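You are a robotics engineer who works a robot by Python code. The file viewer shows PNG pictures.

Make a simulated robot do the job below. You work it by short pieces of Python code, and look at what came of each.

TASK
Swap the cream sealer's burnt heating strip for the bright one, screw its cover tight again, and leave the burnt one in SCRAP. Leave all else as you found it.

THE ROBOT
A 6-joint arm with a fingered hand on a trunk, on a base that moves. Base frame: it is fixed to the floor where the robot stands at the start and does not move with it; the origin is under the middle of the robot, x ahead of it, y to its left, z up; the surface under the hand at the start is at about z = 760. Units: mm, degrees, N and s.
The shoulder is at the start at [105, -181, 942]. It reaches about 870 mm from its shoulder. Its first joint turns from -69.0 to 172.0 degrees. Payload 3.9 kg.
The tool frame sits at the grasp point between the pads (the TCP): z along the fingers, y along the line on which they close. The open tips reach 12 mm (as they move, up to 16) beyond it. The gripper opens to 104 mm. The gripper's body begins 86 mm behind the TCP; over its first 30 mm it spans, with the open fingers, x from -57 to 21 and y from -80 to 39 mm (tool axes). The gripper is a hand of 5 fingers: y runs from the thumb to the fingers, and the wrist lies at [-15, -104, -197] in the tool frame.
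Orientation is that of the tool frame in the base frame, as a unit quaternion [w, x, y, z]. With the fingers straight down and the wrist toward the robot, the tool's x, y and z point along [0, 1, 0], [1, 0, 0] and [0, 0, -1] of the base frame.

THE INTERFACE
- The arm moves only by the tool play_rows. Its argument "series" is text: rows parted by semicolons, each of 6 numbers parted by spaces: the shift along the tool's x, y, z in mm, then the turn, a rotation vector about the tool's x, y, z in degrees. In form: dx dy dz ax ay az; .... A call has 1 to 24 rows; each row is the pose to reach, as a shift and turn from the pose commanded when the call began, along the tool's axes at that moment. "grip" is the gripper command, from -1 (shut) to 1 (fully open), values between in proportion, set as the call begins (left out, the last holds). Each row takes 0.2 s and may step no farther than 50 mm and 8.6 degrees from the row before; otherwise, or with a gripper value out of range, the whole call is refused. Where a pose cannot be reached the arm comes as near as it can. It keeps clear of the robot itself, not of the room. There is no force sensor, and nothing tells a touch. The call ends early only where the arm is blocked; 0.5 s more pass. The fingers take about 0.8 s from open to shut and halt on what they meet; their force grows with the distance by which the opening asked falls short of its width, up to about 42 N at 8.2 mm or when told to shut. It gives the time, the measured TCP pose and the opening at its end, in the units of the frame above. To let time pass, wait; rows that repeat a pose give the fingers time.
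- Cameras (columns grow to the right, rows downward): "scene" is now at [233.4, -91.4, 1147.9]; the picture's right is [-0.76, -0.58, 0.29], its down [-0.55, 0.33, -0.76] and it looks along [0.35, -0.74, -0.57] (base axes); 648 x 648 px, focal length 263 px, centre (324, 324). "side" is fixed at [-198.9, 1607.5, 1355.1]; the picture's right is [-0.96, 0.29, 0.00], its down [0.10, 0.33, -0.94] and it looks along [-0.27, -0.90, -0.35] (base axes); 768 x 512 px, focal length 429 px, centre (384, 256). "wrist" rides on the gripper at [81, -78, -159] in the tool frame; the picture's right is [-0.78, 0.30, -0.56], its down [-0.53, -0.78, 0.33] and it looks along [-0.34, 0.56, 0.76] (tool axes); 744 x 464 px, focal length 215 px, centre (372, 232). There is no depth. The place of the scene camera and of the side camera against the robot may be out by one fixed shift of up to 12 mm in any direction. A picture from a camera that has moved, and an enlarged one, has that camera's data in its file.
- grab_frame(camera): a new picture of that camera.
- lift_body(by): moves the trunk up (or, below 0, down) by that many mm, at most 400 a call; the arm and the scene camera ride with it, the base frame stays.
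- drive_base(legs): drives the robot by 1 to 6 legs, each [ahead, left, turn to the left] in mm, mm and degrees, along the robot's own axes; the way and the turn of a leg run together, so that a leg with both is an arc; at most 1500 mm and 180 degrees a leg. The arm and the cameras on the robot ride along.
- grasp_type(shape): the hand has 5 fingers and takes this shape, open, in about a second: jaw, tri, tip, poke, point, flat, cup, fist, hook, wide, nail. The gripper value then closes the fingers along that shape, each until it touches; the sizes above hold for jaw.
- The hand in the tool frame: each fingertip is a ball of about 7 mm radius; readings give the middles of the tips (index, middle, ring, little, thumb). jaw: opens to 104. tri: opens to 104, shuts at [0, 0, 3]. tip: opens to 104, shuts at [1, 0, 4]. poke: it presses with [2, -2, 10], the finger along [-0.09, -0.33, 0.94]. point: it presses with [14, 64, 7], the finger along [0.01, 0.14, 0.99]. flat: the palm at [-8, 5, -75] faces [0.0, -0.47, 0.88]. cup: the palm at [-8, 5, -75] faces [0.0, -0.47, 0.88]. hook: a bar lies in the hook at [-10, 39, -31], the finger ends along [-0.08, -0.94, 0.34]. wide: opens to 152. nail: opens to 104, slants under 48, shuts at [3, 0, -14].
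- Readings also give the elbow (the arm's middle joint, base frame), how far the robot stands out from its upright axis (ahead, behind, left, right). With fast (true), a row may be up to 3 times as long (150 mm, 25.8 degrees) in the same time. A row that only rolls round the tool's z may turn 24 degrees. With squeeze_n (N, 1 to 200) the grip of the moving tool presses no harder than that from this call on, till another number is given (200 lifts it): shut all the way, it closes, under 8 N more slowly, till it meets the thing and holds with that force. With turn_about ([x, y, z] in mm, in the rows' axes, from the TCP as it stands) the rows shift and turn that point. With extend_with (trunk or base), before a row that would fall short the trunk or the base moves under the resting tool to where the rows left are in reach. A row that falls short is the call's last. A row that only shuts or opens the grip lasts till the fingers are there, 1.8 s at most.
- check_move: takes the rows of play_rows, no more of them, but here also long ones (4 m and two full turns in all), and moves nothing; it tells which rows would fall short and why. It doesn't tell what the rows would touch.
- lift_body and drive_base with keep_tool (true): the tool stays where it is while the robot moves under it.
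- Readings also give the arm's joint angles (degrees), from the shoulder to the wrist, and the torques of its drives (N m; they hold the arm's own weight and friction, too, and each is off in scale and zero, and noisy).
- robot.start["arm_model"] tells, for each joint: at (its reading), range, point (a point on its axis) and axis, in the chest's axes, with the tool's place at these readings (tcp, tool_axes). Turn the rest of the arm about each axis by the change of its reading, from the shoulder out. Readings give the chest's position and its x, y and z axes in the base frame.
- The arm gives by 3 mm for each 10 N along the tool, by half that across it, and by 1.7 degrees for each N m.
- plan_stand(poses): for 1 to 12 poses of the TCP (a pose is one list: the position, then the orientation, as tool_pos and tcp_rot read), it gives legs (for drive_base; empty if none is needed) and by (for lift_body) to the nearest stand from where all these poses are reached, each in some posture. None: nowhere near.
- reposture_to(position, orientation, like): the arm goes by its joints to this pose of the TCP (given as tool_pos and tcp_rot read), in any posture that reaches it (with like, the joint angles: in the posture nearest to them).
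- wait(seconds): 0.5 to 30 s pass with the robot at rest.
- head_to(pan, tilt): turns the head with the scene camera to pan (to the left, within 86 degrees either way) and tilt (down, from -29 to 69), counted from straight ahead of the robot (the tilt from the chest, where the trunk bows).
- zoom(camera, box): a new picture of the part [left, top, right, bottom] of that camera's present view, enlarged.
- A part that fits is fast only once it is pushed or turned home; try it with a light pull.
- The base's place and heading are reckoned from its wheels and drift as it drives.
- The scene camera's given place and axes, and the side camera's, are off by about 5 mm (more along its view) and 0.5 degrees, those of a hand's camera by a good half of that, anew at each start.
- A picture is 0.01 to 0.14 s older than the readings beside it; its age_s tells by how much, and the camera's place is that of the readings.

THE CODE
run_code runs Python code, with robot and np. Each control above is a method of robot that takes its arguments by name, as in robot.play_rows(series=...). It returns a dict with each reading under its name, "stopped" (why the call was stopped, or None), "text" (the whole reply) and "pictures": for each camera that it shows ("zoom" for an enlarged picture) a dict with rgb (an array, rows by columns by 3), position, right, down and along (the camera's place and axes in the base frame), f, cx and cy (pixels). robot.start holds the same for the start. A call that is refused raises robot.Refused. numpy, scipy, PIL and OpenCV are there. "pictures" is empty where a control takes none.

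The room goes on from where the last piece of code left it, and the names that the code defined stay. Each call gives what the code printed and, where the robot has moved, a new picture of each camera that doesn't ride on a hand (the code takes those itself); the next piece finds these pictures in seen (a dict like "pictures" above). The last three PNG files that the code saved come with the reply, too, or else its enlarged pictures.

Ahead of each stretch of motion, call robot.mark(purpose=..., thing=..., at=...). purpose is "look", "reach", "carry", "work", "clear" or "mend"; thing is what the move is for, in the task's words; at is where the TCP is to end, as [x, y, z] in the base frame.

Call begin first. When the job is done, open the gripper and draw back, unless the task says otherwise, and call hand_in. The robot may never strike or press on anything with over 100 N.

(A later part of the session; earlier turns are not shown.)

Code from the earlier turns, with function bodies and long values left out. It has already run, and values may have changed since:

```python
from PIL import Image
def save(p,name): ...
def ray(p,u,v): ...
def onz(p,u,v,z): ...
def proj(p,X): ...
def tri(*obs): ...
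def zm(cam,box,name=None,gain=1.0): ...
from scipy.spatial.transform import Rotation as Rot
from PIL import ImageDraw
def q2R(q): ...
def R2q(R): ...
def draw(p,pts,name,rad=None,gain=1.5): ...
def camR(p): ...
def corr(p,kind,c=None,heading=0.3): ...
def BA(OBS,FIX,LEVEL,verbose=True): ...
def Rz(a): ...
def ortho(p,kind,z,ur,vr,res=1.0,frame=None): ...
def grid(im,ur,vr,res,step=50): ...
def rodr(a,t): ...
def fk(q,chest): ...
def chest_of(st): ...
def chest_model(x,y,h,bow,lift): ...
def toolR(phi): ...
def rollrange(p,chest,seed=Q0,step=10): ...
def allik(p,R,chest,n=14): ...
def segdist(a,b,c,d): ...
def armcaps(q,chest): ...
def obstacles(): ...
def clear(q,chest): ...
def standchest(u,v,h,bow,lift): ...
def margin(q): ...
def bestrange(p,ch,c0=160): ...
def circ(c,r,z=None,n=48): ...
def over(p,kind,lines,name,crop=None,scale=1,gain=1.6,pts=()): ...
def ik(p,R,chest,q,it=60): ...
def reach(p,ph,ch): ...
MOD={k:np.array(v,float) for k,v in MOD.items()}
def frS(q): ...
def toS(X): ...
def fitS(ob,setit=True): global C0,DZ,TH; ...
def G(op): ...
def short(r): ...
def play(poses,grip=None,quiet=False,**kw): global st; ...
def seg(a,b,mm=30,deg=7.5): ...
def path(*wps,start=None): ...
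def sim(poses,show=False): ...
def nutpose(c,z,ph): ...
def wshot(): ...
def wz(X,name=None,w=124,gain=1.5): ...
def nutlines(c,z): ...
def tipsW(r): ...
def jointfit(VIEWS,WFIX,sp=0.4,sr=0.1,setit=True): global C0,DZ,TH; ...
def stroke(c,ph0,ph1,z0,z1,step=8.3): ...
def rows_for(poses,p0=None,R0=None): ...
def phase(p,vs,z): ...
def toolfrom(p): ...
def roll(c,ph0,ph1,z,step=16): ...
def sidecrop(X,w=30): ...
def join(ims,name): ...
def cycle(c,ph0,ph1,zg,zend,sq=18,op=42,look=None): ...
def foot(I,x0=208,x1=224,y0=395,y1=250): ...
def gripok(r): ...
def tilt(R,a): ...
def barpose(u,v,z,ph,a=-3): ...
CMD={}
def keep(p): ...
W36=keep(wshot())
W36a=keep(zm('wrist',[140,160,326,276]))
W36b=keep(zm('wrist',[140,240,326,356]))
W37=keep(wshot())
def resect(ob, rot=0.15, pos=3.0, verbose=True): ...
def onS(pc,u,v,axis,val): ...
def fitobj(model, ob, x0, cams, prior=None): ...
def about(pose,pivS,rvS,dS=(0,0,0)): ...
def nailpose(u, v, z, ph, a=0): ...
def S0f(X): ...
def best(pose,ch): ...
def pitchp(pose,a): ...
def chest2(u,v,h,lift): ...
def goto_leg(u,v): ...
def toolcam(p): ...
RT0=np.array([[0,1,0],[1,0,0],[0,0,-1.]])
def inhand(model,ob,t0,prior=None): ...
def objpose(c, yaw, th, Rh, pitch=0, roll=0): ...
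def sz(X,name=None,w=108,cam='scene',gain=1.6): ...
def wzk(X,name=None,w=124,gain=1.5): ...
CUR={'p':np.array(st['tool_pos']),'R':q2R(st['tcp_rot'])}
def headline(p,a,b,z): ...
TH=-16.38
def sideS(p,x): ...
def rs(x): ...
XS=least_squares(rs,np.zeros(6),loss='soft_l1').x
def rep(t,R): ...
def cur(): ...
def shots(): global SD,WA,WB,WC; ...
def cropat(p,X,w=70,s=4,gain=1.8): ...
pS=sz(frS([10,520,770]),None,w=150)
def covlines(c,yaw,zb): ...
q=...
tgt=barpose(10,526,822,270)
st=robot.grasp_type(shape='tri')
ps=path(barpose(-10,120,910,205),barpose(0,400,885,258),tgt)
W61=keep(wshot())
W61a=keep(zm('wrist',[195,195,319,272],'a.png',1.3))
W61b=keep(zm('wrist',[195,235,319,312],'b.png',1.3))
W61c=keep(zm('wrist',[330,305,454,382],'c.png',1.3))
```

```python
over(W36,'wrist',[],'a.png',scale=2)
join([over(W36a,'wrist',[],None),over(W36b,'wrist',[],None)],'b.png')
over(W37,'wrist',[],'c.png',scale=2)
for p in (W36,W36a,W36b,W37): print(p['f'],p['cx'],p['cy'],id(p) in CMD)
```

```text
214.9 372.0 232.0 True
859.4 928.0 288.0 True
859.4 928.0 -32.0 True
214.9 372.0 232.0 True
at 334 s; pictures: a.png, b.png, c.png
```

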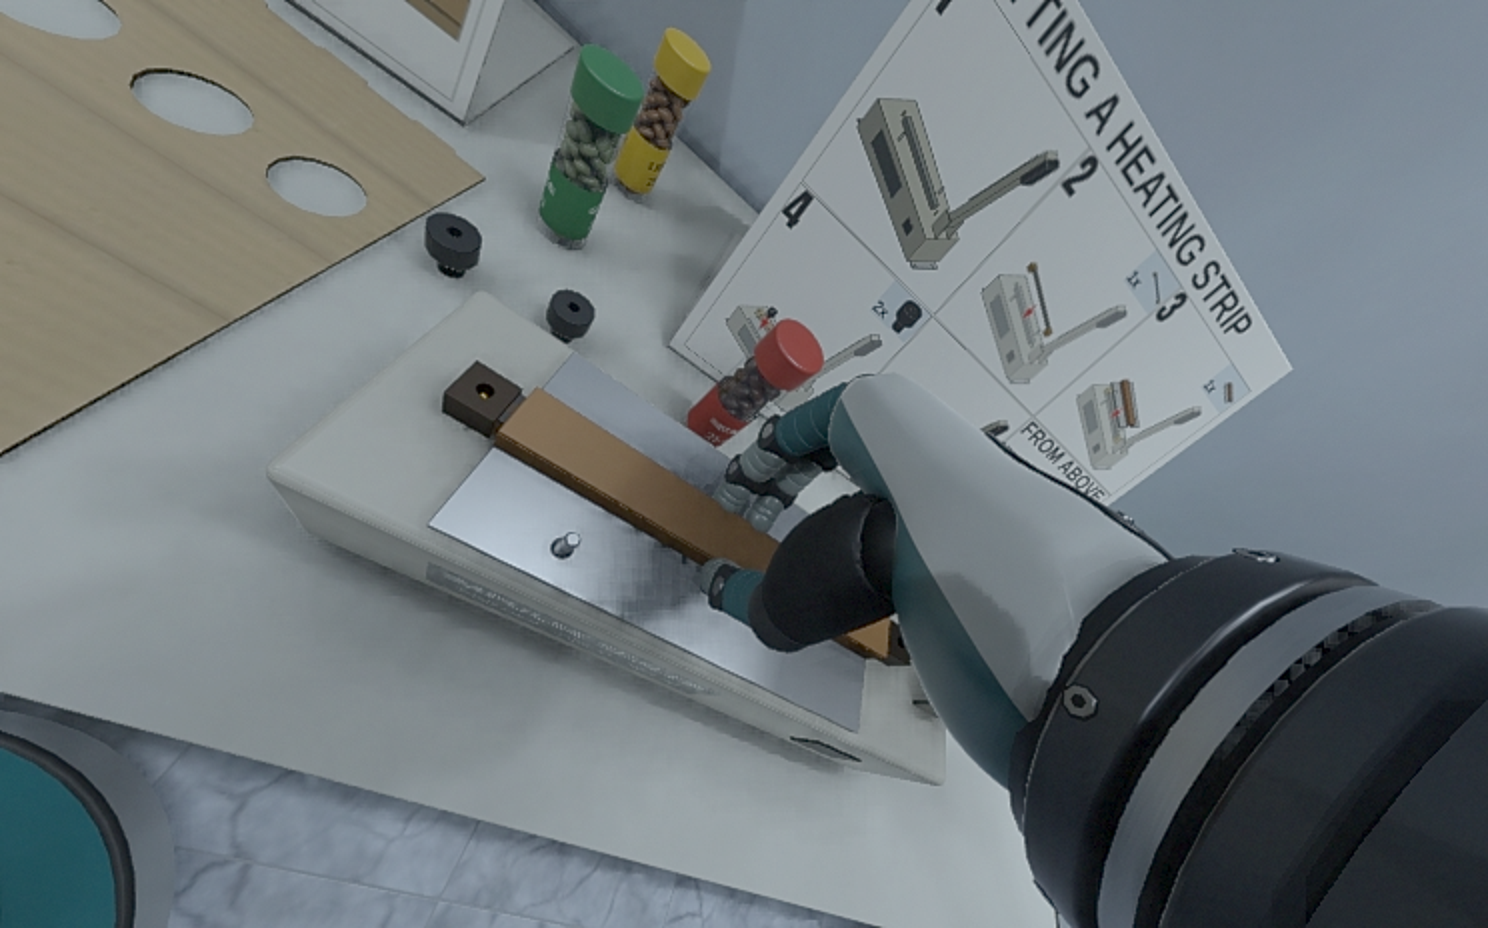

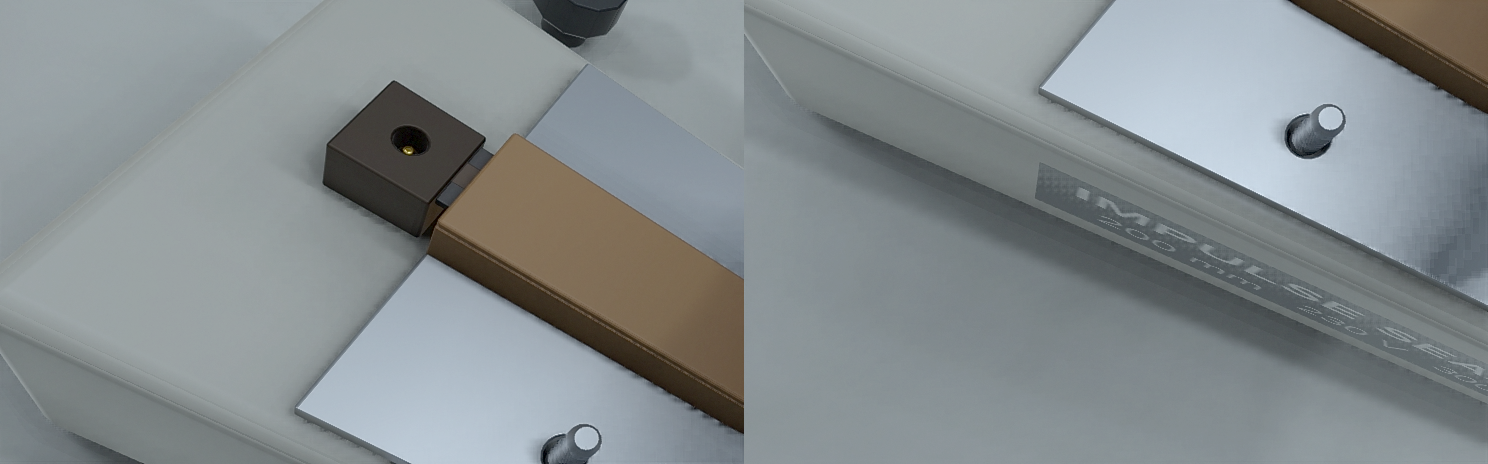

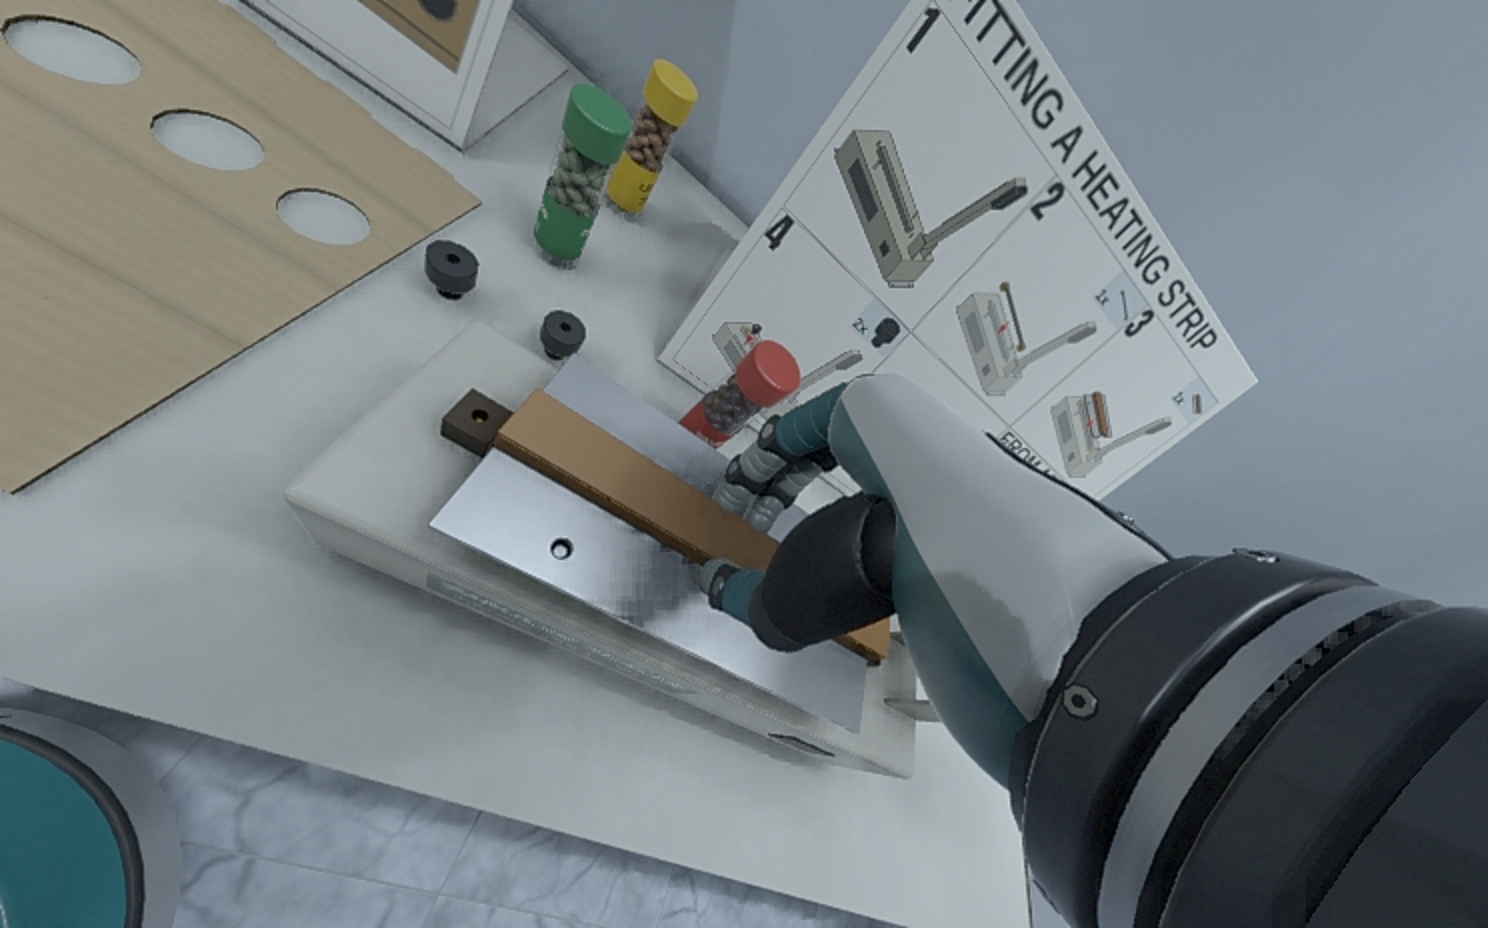

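```python
COV={k:np.array(v,float)-[0,0,833] for k,v in MOD.items() if k[:3] in('cov','bar')}
COV['hA']=np.array([-33,60,2.9]); COV['hB']=np.array([33,-60,2.9])
ref=[('covFL',W36a,587,65),('barFL',W36a,516,133),('barNL',W36a,435,220),('covNL',W36a,296,408),('covNL',W36b,296,88),('hA',W36b,564,136),('covNR',W36,428.5,365),('barNR',W36,444,328.5)]
tref,Rref=inhand(COV,ref,[0,0,15])
now=[('covFL',W61a,454,53),('barFL',W61a,343,171),('barNL',W61a,239,300),('covNL',W61b,56,308),('hA',W61b,410.5,351),('covNR',W61c,409,391),('barNR',W61c,492,190)]
tn,Rn=inhand(COV,now,[0,0,58])
p0,R0=cur()
pc=p0+R0@tn; Rc=R0@Rn
print('cover (cmd frame)',toS(pc).round(1),(Rot.from_matrix(Rz(-TH)@Rc).as_euler('ZYX',degrees=True)).round(2))
# hand pose that repeats the reference grip
Rg=Rc@Rref.T; pg=pc-Rg@tref
print(toS(pg).round(1), Rot.from_matrix(R0.T@Rg).as_rotvec(degrees=True).round(2))
```

```text
in hand [0.94, -0.69, 13.63, 3.14, -0.43, 0.41] res px [-0.1, -0.5, -1.6, 0.1, 2.9, 1.6, -0.4, -0.2, -0.4, -0.2, 0.4, -0.6, 0.9, 1.1, -0.7, -0.0]
in hand [1.29, -10.51, 54.93, 2.5, -0.36, -0.02] res px [-0.8, -0.4, 1.1, -0.1, 0.1, 0.5, 0.2, -0.0, -0.9, -0.2, 0.1, 0.1, 0.0, -0.0]
cover (cmd frame) [  8.7 518.4 766.6] [90.  -0.5 -0.4]
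[  9.7 518.2 780.2] [-0.6  0.1 -0.4]
at 334 s; pictures: none, as the robot has not moved
```

```python
tgt=barpose(9.7,518.2,780.5,270)
ps=path(barpose(9.7,518.6,800,270)+(22,),tgt+(10,))
robot.mark(purpose='reach',thing='cover',at=tgt[0].tolist())
play(ps,grip=G(42))
W62=keep(wshot())
def covshots():
    global CA,CB,CC
    CA=keep(zm('wrist',[200,165,324,242])); CB=keep(zm('wrist',[200,225,324,302])); CC=keep(zm('wrist',[355,305,479,382]))
covshots()
def ovt(p,t,R,names=COV,gain=1.3):
    c=toolcam(p); im=np.asarray(p['rgb']).astype(float); I=Image.fromarray((255*(im/255)**(1/gain)).astype(np.uint8)); D=ImageDraw.Draw(I)
    for n in names:
        u,v=proj(c,R@COV[n]+t); D.line([u-5,v,u+5,v],fill=(255,0,0)); D.line([u,v-5,u,v+5],fill=(255,0,0))
    return I
join([ovt(CA,tref,Rref),ovt(CB,tref,Rref)],'a.png'); ovt(W62,tref,Rref).resize((1488,928),Image.BICUBIC).save('b.png'); ovt(CC,tref,Rref).save('c.png')
```

```text
t 335.3 stop None S [ 11.8 518.8 777.8] phi 270.2 err [ 2.2 -0.  -2.7] [ 0.3 -0.1 -0.2] open 42.2
  tips [[7.8, 27.9, 3.9], [-9.2, 29.3, 3.5], [-0.3, -29.2, 2.4]] q [33.7, -11.1, 0.0, 44.1, 30.4, -65.7, -78.9] tq [15.19, -3.66, -0.52, 7.13, -0.02, 0.12, 0.07]
at 335 s; pictures: scene, side, a.png, b.png, c.png
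```

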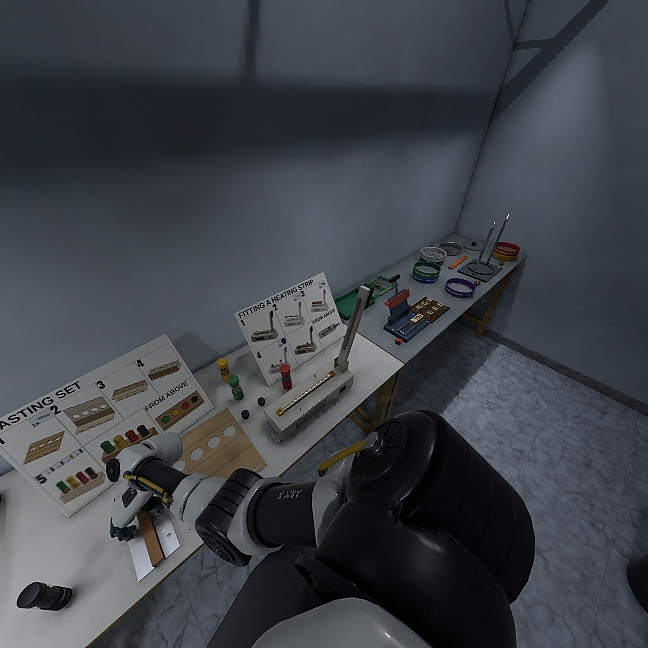

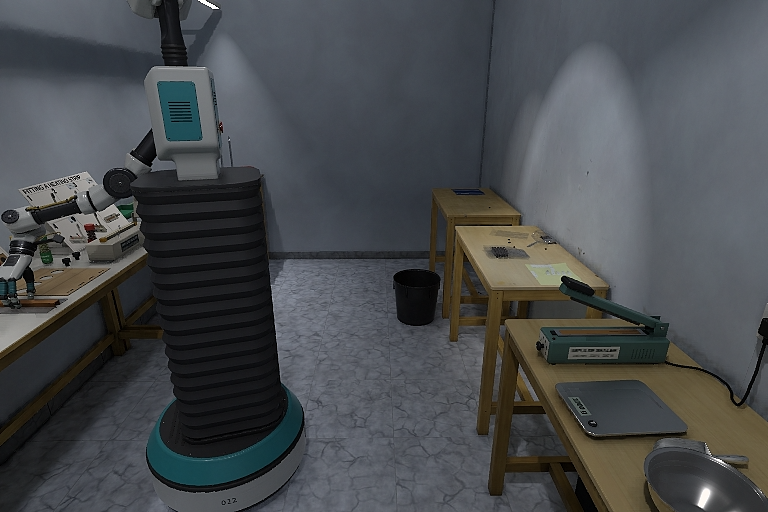

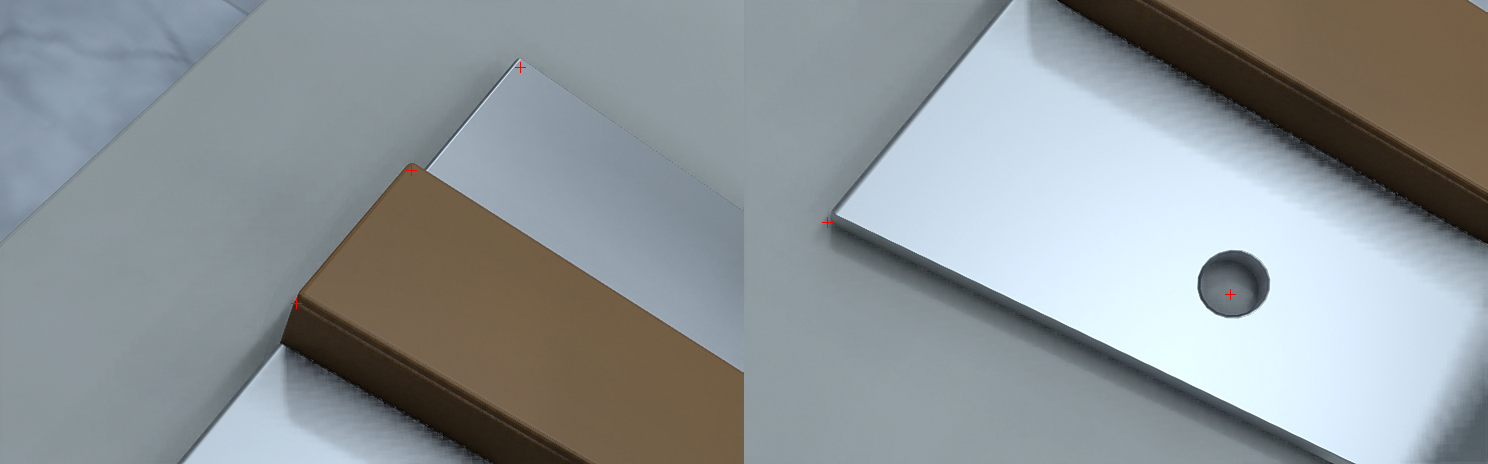

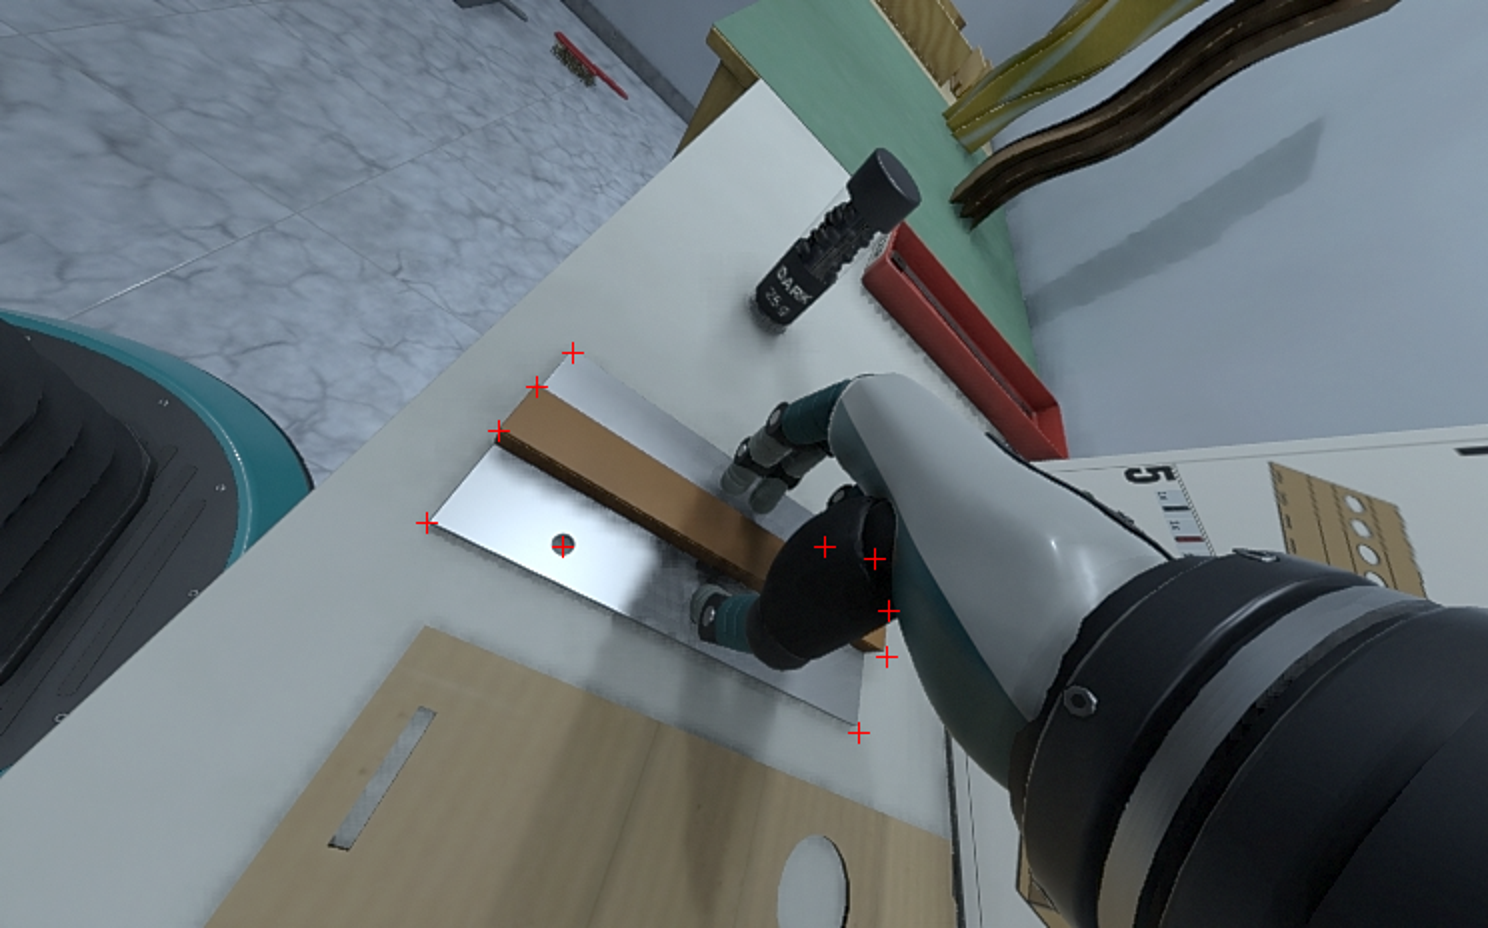

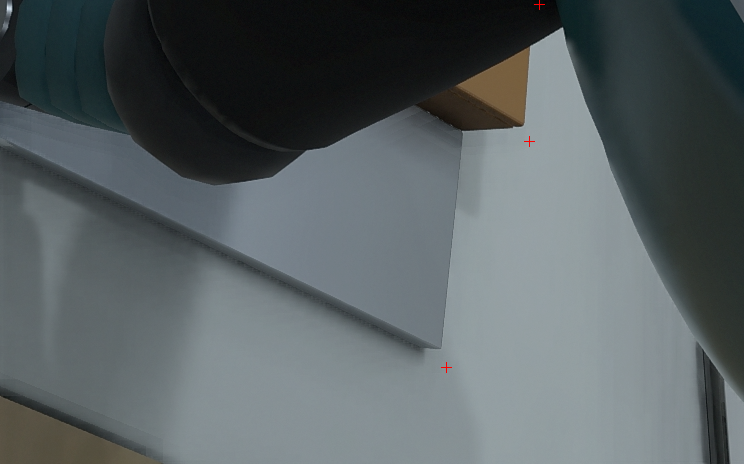

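```python
now=[('covFL',CA,519,58),('barFL',CA,412,162),('barNL',CA,298,294),('covNL',CB,832-744,212),('hA',CB,1234-744,284),('covNR',CC,441,347),('barNR',CC,524,125)]
tn,Rn=inhand(COV,now,[0,0,15])
dz=float(np.clip(tn[2]-tref[2],0,1.2)); dy=float(np.clip(tn[1]-tref[1],-2,2)); print(dz,dy)
tgt=barpose(9.7,518.2+dy*0.8,780.5-dz,270)
play([tgt,tgt],grip=G(10),squeeze_n=22)
robot.mark(purpose='carry',thing='cover',at=barpose(0,0,848,180)[0].tolist())
play(path(barpose(9.7,518.2+dy*0.8,800,270)+(7,)))
covshots(); W63=keep(wshot())
join([ovt(CA,tref,Rref),ovt(CB,tref,Rref)],'a.png'); ovt(W63,tref,Rref).resize((1488,928),Image.BICUBIC).save('b.png'); ovt(CC,tref,Rref).save('c.png')
```

```text
in hand [1.57, 1.18, 14.16, 2.94, -0.08, -0.04] res px [-0.3, -0.0, -0.2, -0.7, 0.7, 0.3, 0.2, 0.8, -0.6, -1.0, 0.1, 0.4, -0.2, -0.1]
0.523562784851352 1.8682901325373438
t 336.3 stop None S [  9.9 522.3 777.9] phi 270.2 err [ 0.9  2.4 -2.1] [ 0.3 -0.1 -0.2] open 22.6
  tips [[7.8, 15.4, 4.5], [-8.8, 16.9, 3.0], [0.2, -16.6, 1.8]] q [34.0, -11.3, 0.0, 43.2, 30.3, -65.2, -79.0] tq [16.13, -3.64, -0.61, 6.71, 0.23, 0.31, 0.04]
t 337.3 stop None S [ 11.2 521.4 797.6] phi 270.3 err [ 1.9  1.2 -2.4] [ 0.1 -0.2 -0.3] open 19.2
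  tips [[7.8, 15.4, 4.5], [-8.3, 16.3, 2.9], [0.2, -16.6, 1.8]] q [31.6, -11.9, 0.0, 51.0, 28.5, -69.8, -76.2] tq [16.45, -4.32, -0.59, 7.09, 0.1, 0.15, 0.12]
at 337 s; pictures: scene, side, a.png, b.png, c.png
```

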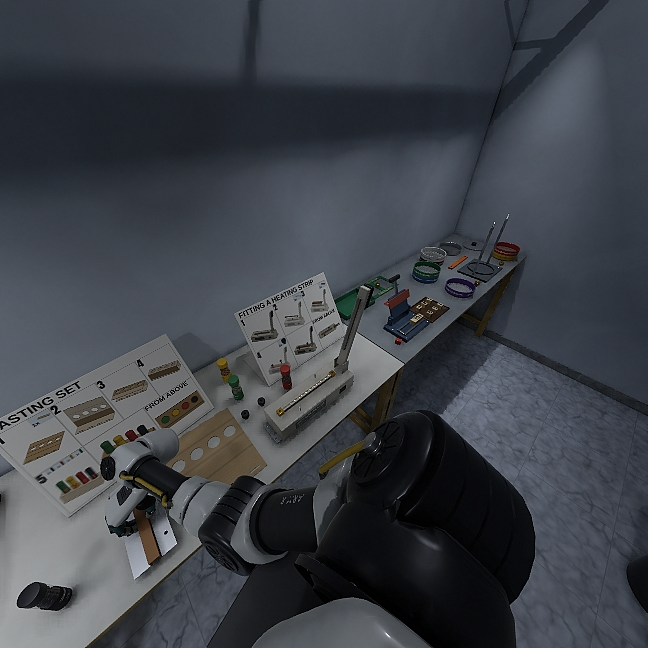

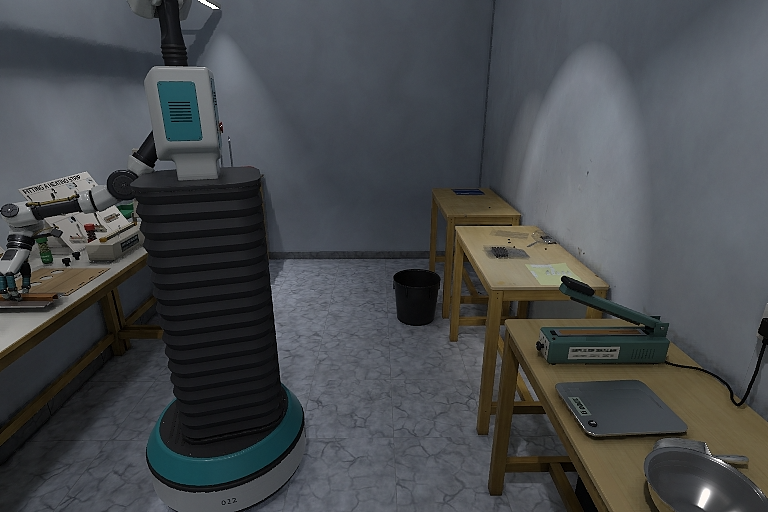

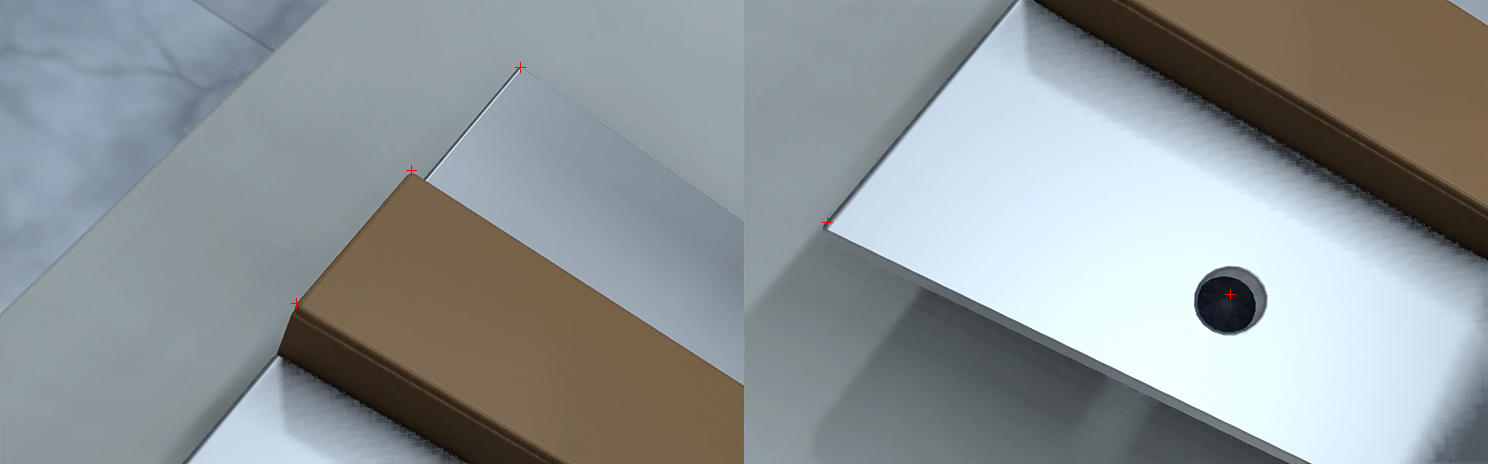

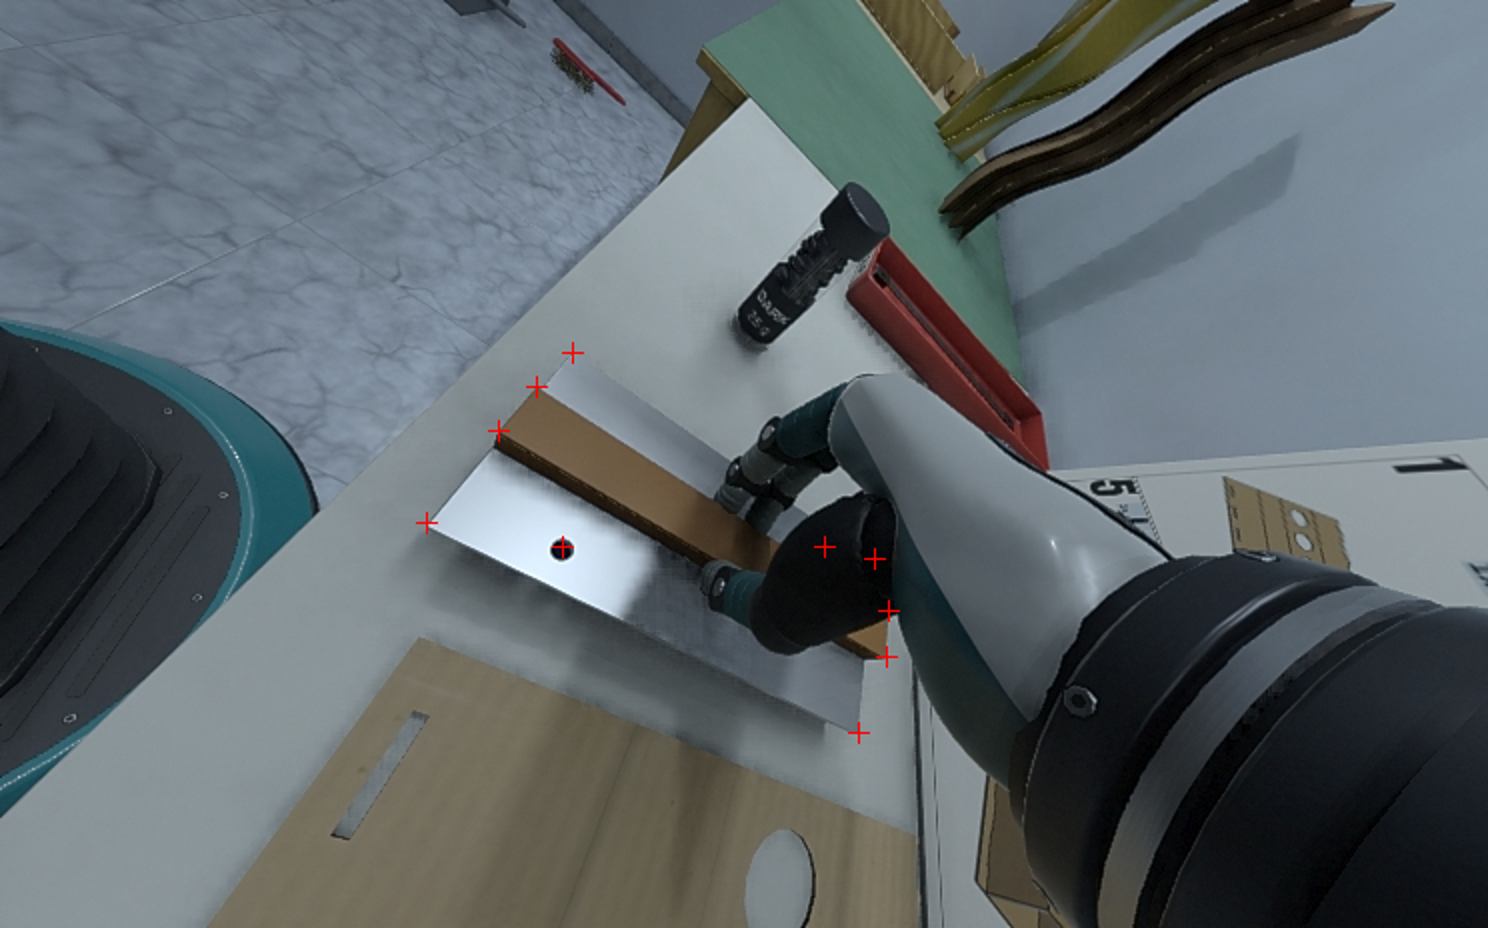

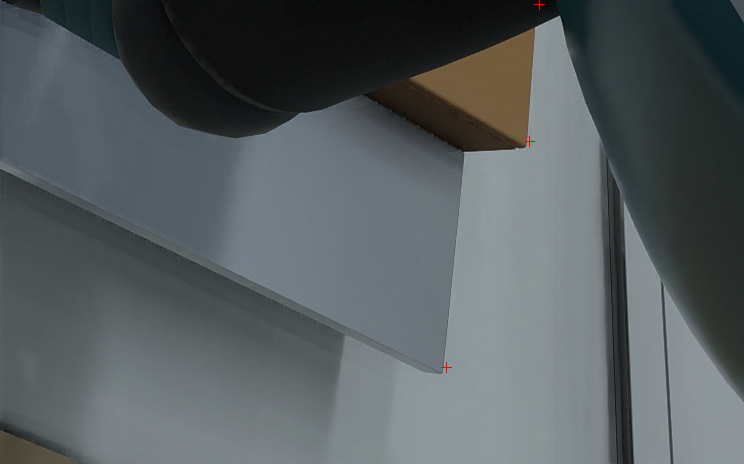

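```python
ps=path(barpose(8,512,850,269)+(30,),barpose(0,400,890,256)+(40,),barpose(-10,120,910,198)+(42,),barpose(-1,10,895,181)+(35,),barpose(-1,-1.5,874,180)+(12,))
sim(ps)
play(ps)
covshots(); W64=keep(wshot())
join([ovt(CA,tref,Rref),ovt(CB,tref,Rref)],'a.png'); ovt(W64,tref,Rref).resize((1488,928),Image.BICUBIC).save('b.png')
SDx=sz(frS([0,0,850]),'c.png',w=64,cam='side')
```

```text
clear (np.float64(98.01138029312841), 'hand', 'lever') margin 11 end q [-24.7  52.8   0.   98.2  24.9 -35.4  39.1]
t 338.1 stop None S [  9.5 514.7 841.9] phi 269.4 err [155.7 492.3 -32.1] [ -0.1   4.6 -89.2] open 19.2
  tips [[7.8, 15.4, 4.5], [-8.3, 16.3, 2.9], [0.2, -16.6, 1.8]] q [27.8, -12.7, 0.0, 65.5, 25.9, -79.0, -70.5] tq [15.9, -4.59, -0.85, 7.58, 0.17, 0.34, 0.13]
at 338 s; pictures: scene, side, a.png, b.png, c.png
```

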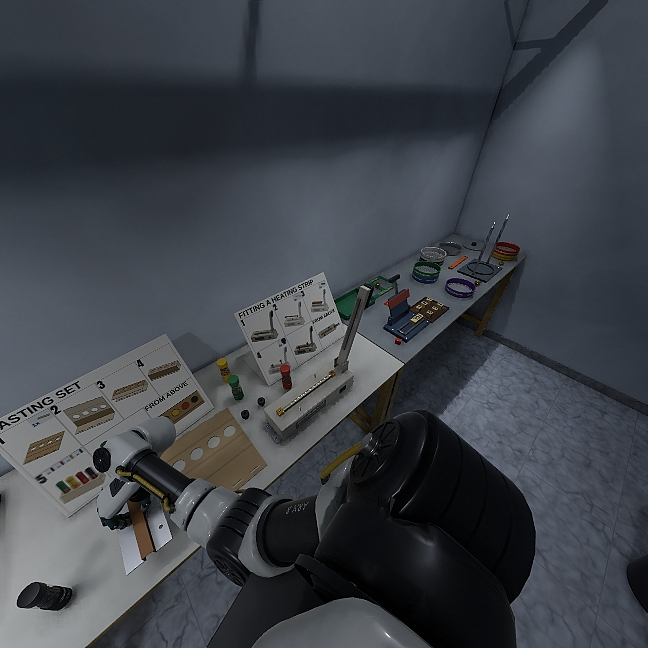

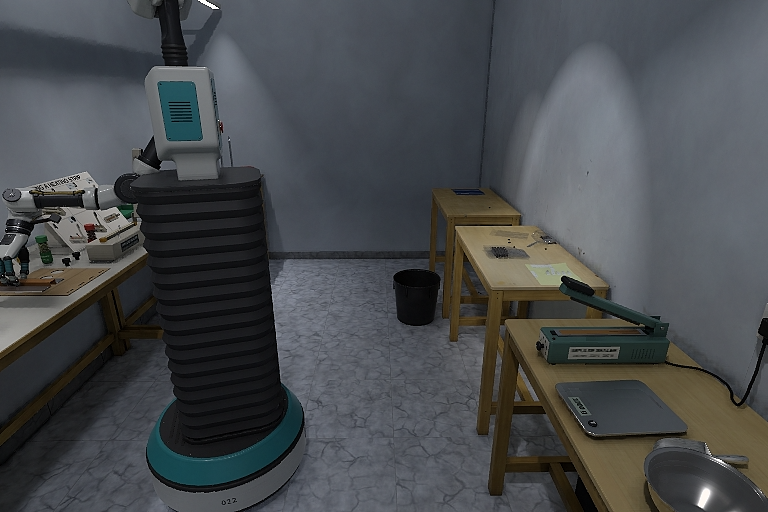

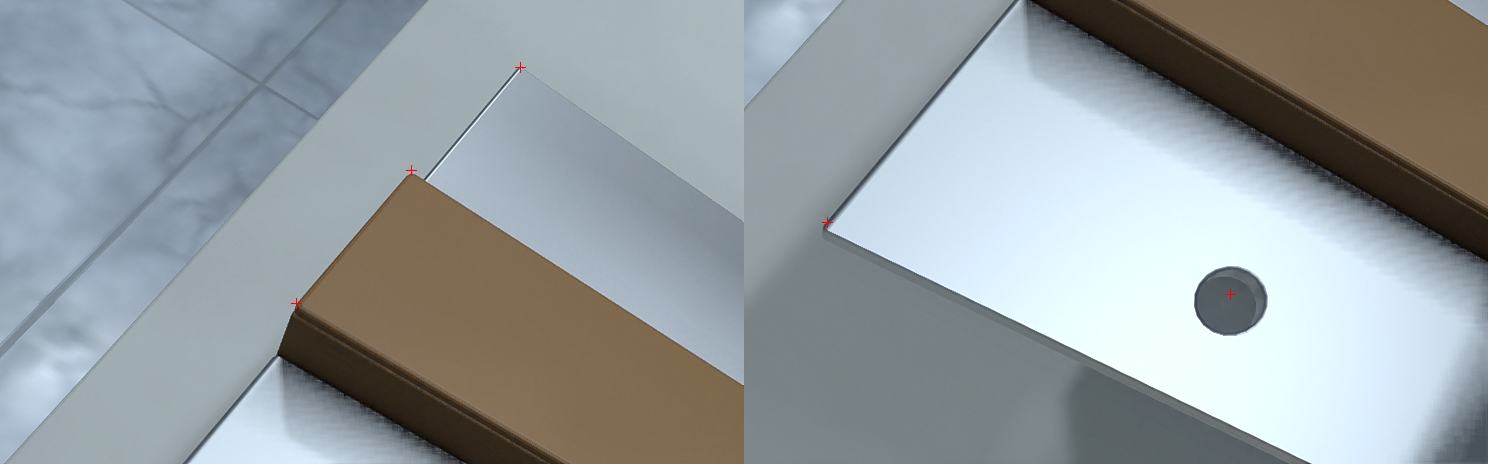

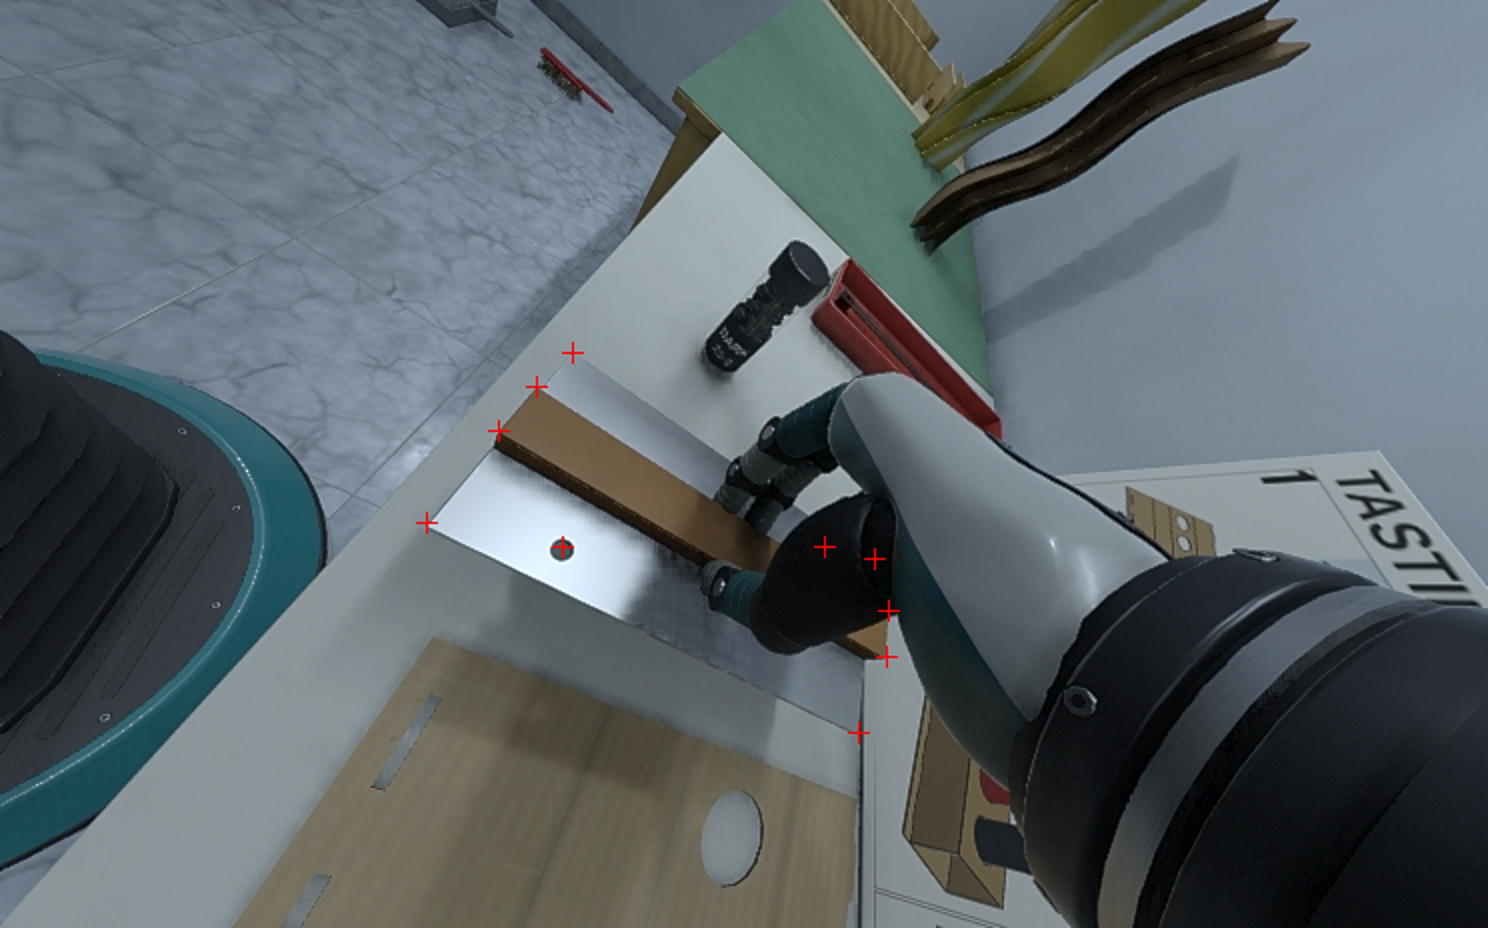

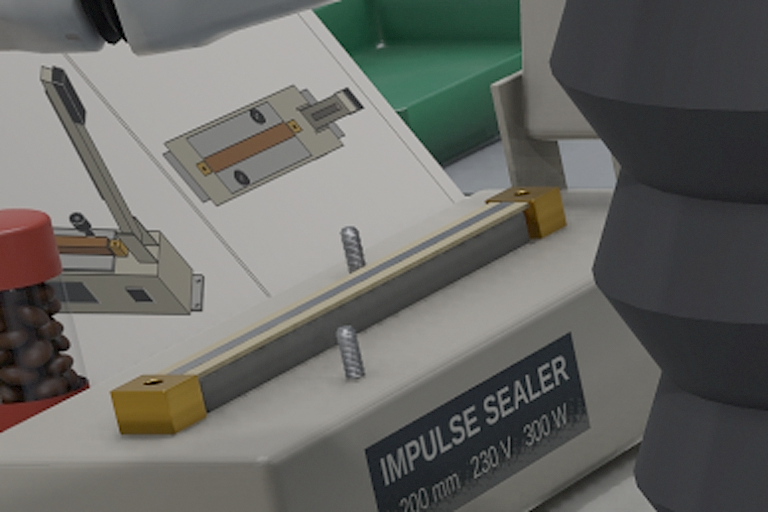

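```python
CUR['p'],CUR['R']=barpose(9.8,514.2,843.1,269.15)
def play(poses,grip=None,quiet=False,**kw):
    global st
    for i in range(0,len(poses),24):
        part=poses[i:i+24]
        a=dict(kw)
        if grip is not None and i==0: a['grip']=grip
        r=robot.play_rows(series=rows_for(part),**a); st=r
        if r['stopped'] or 'out of reach' in r['text']:
            CUR['p']=np.array(r['tool_pos']);CUR['R']=q2R(r['tcp_rot']); print(r['text']); raise RuntimeError('stopped: '+str(r['stopped']))
        CUR['p']=np.array(part[-1][0],float);CUR['R']=part[-1][1].copy()
    if not quiet: short(r)
    return r
ps=path(barpose(8,480,850,267)+(36,),barpose(0,400,880,256)+(45,),barpose(-10,120,908,198)+(42,),barpose(0,10,892,181)+(40,),barpose(0.5,0,872,180)+(12,))
print(len(ps)); sim(ps)
t=robot.check_move(series=rows_for(ps))['text']; print(t)
if t.startswith('every row is in reach'):
    play(ps)
    covshots(); W64=keep(wshot())
    join([ovt(CA,tref,Rref),ovt(CB,tref,Rref)],'a.png'); ovt(W64,tref,Rref).resize((1488,928),Image.BICUBIC).save('b.png')
    SDx=sz(frS([0,0,850]),'c.png',w=64,cam='side')
```

```text
16
clear (np.float64(98.63528145794467), 'hand', 'lever') margin 14 end q [-23.7  51.9   0.   97.8  25.  -36.   37.9]
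every row is in reach
fingertips at the last pose, as now bent (base frame): [[360.0, -334.0, 869.0], [355.0, -350.0, 870.0], [327.0, -359.0, 937.0], [322.0, -370.0, 942.0], [326.0, -332.0, 870.0]]
t 341.9 stop None S [  0.7  -0.9 871.5] phi 180.1 err [-0.1 -1.  -0.5] [ 0.1  0.1 -0.1] open 19.2
  tips [[7.8, 15.4, 4.5], [-8.3, 16.3, 2.9], [-1.1, -17.4, 2.3]] q [-24.4, 52.3, 0.0, 99.1, 23.9, -36.6, 39.5] tq [5.4, 12.16, -0.78, 4.69, -1.07, 0.88, 0.02]
at 342 s; pictures: scene, side, a.png, b.png, c.png
```

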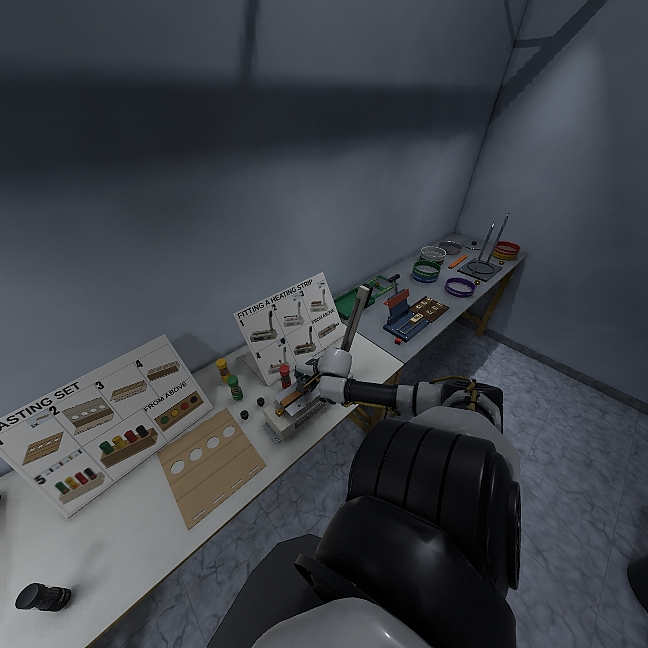

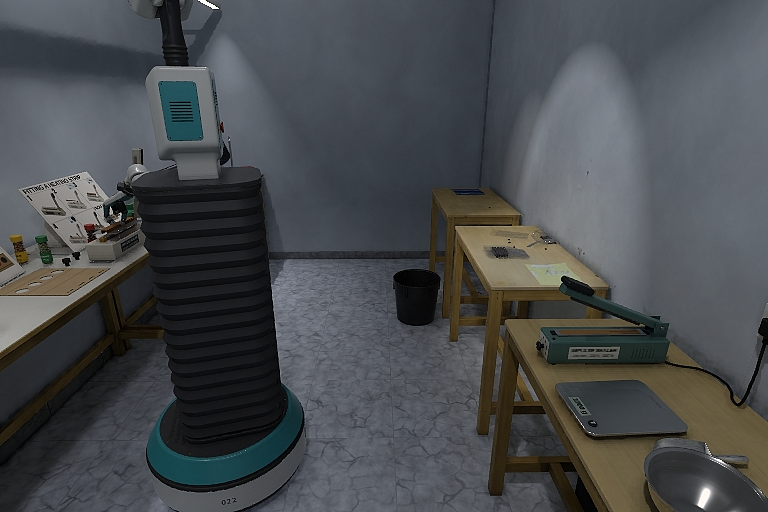

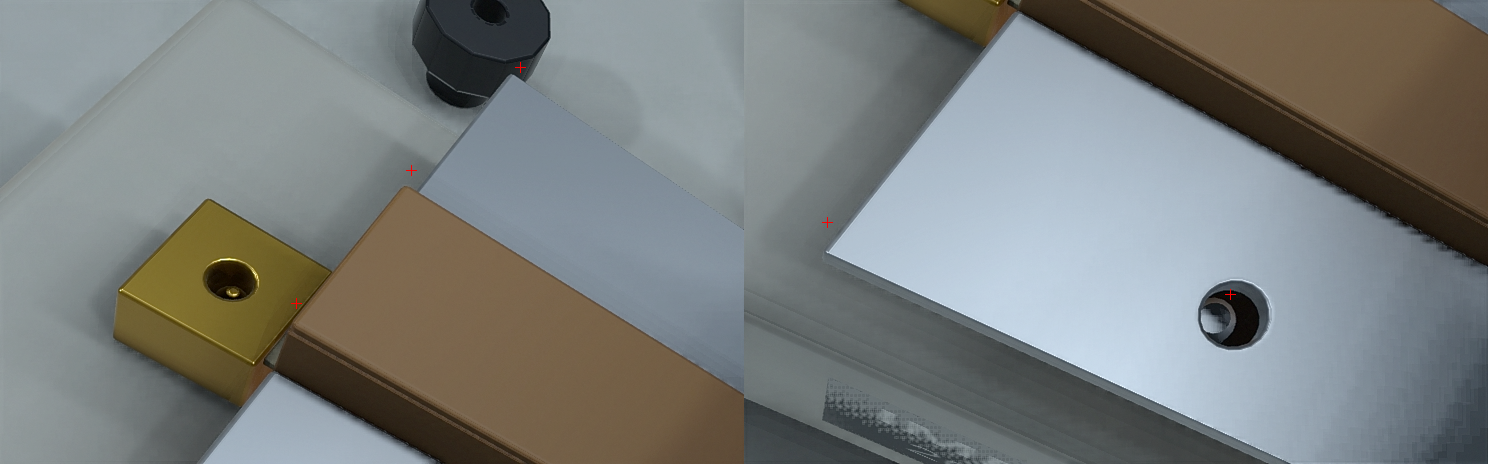

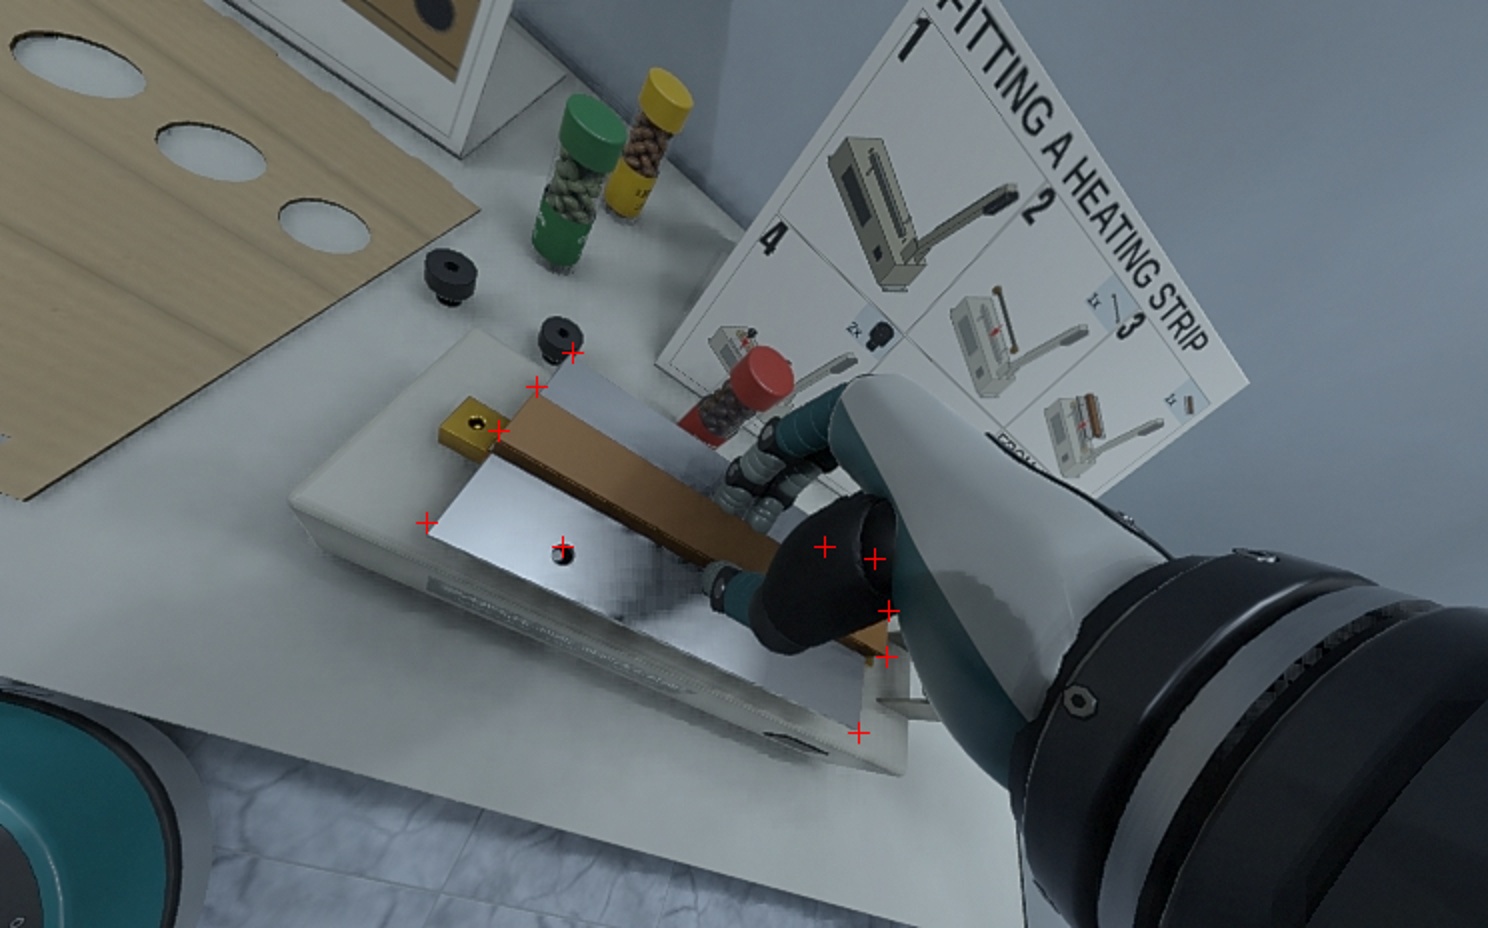

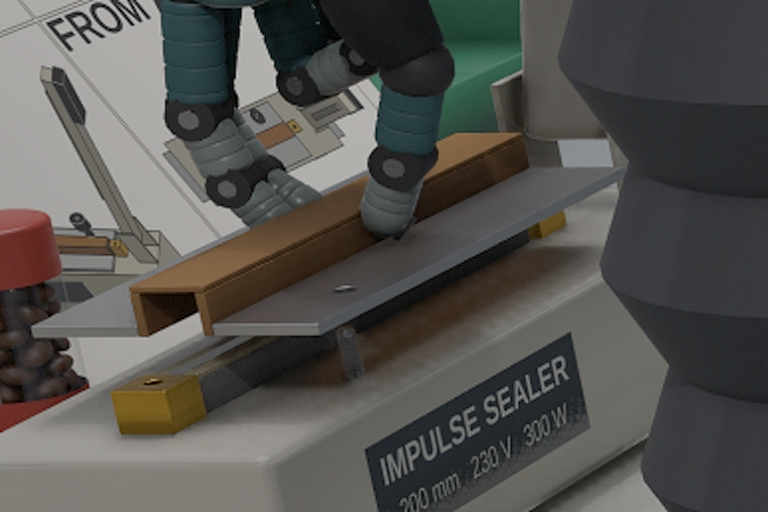

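```python
CD=keep(zm('wrist',[390,300,514,377]))
join([over(CC,'wrist',[],None,pts=[frS(MOD['cheekNfoot'])]),over(CD,'wrist',[],None,pts=[frS(MOD['cheekNfoot'])])],'a.png')
over(CA,'wrist',[],'b.png',scale=2,pts=[frS(MOD[k]) for k in ('blkL','blkL1','blkL2','blkL3','blkL4')])
over(sideS(SDx,XS),None,[],'c.png',scale=2,gain=1.8,pts=[frS(MOD[k]) for k in ('blkL','blkL1','blkL2','blkL3','blkL4','studA')])
```

```text
at 342 s; pictures: a.png, b.png, c.png
```

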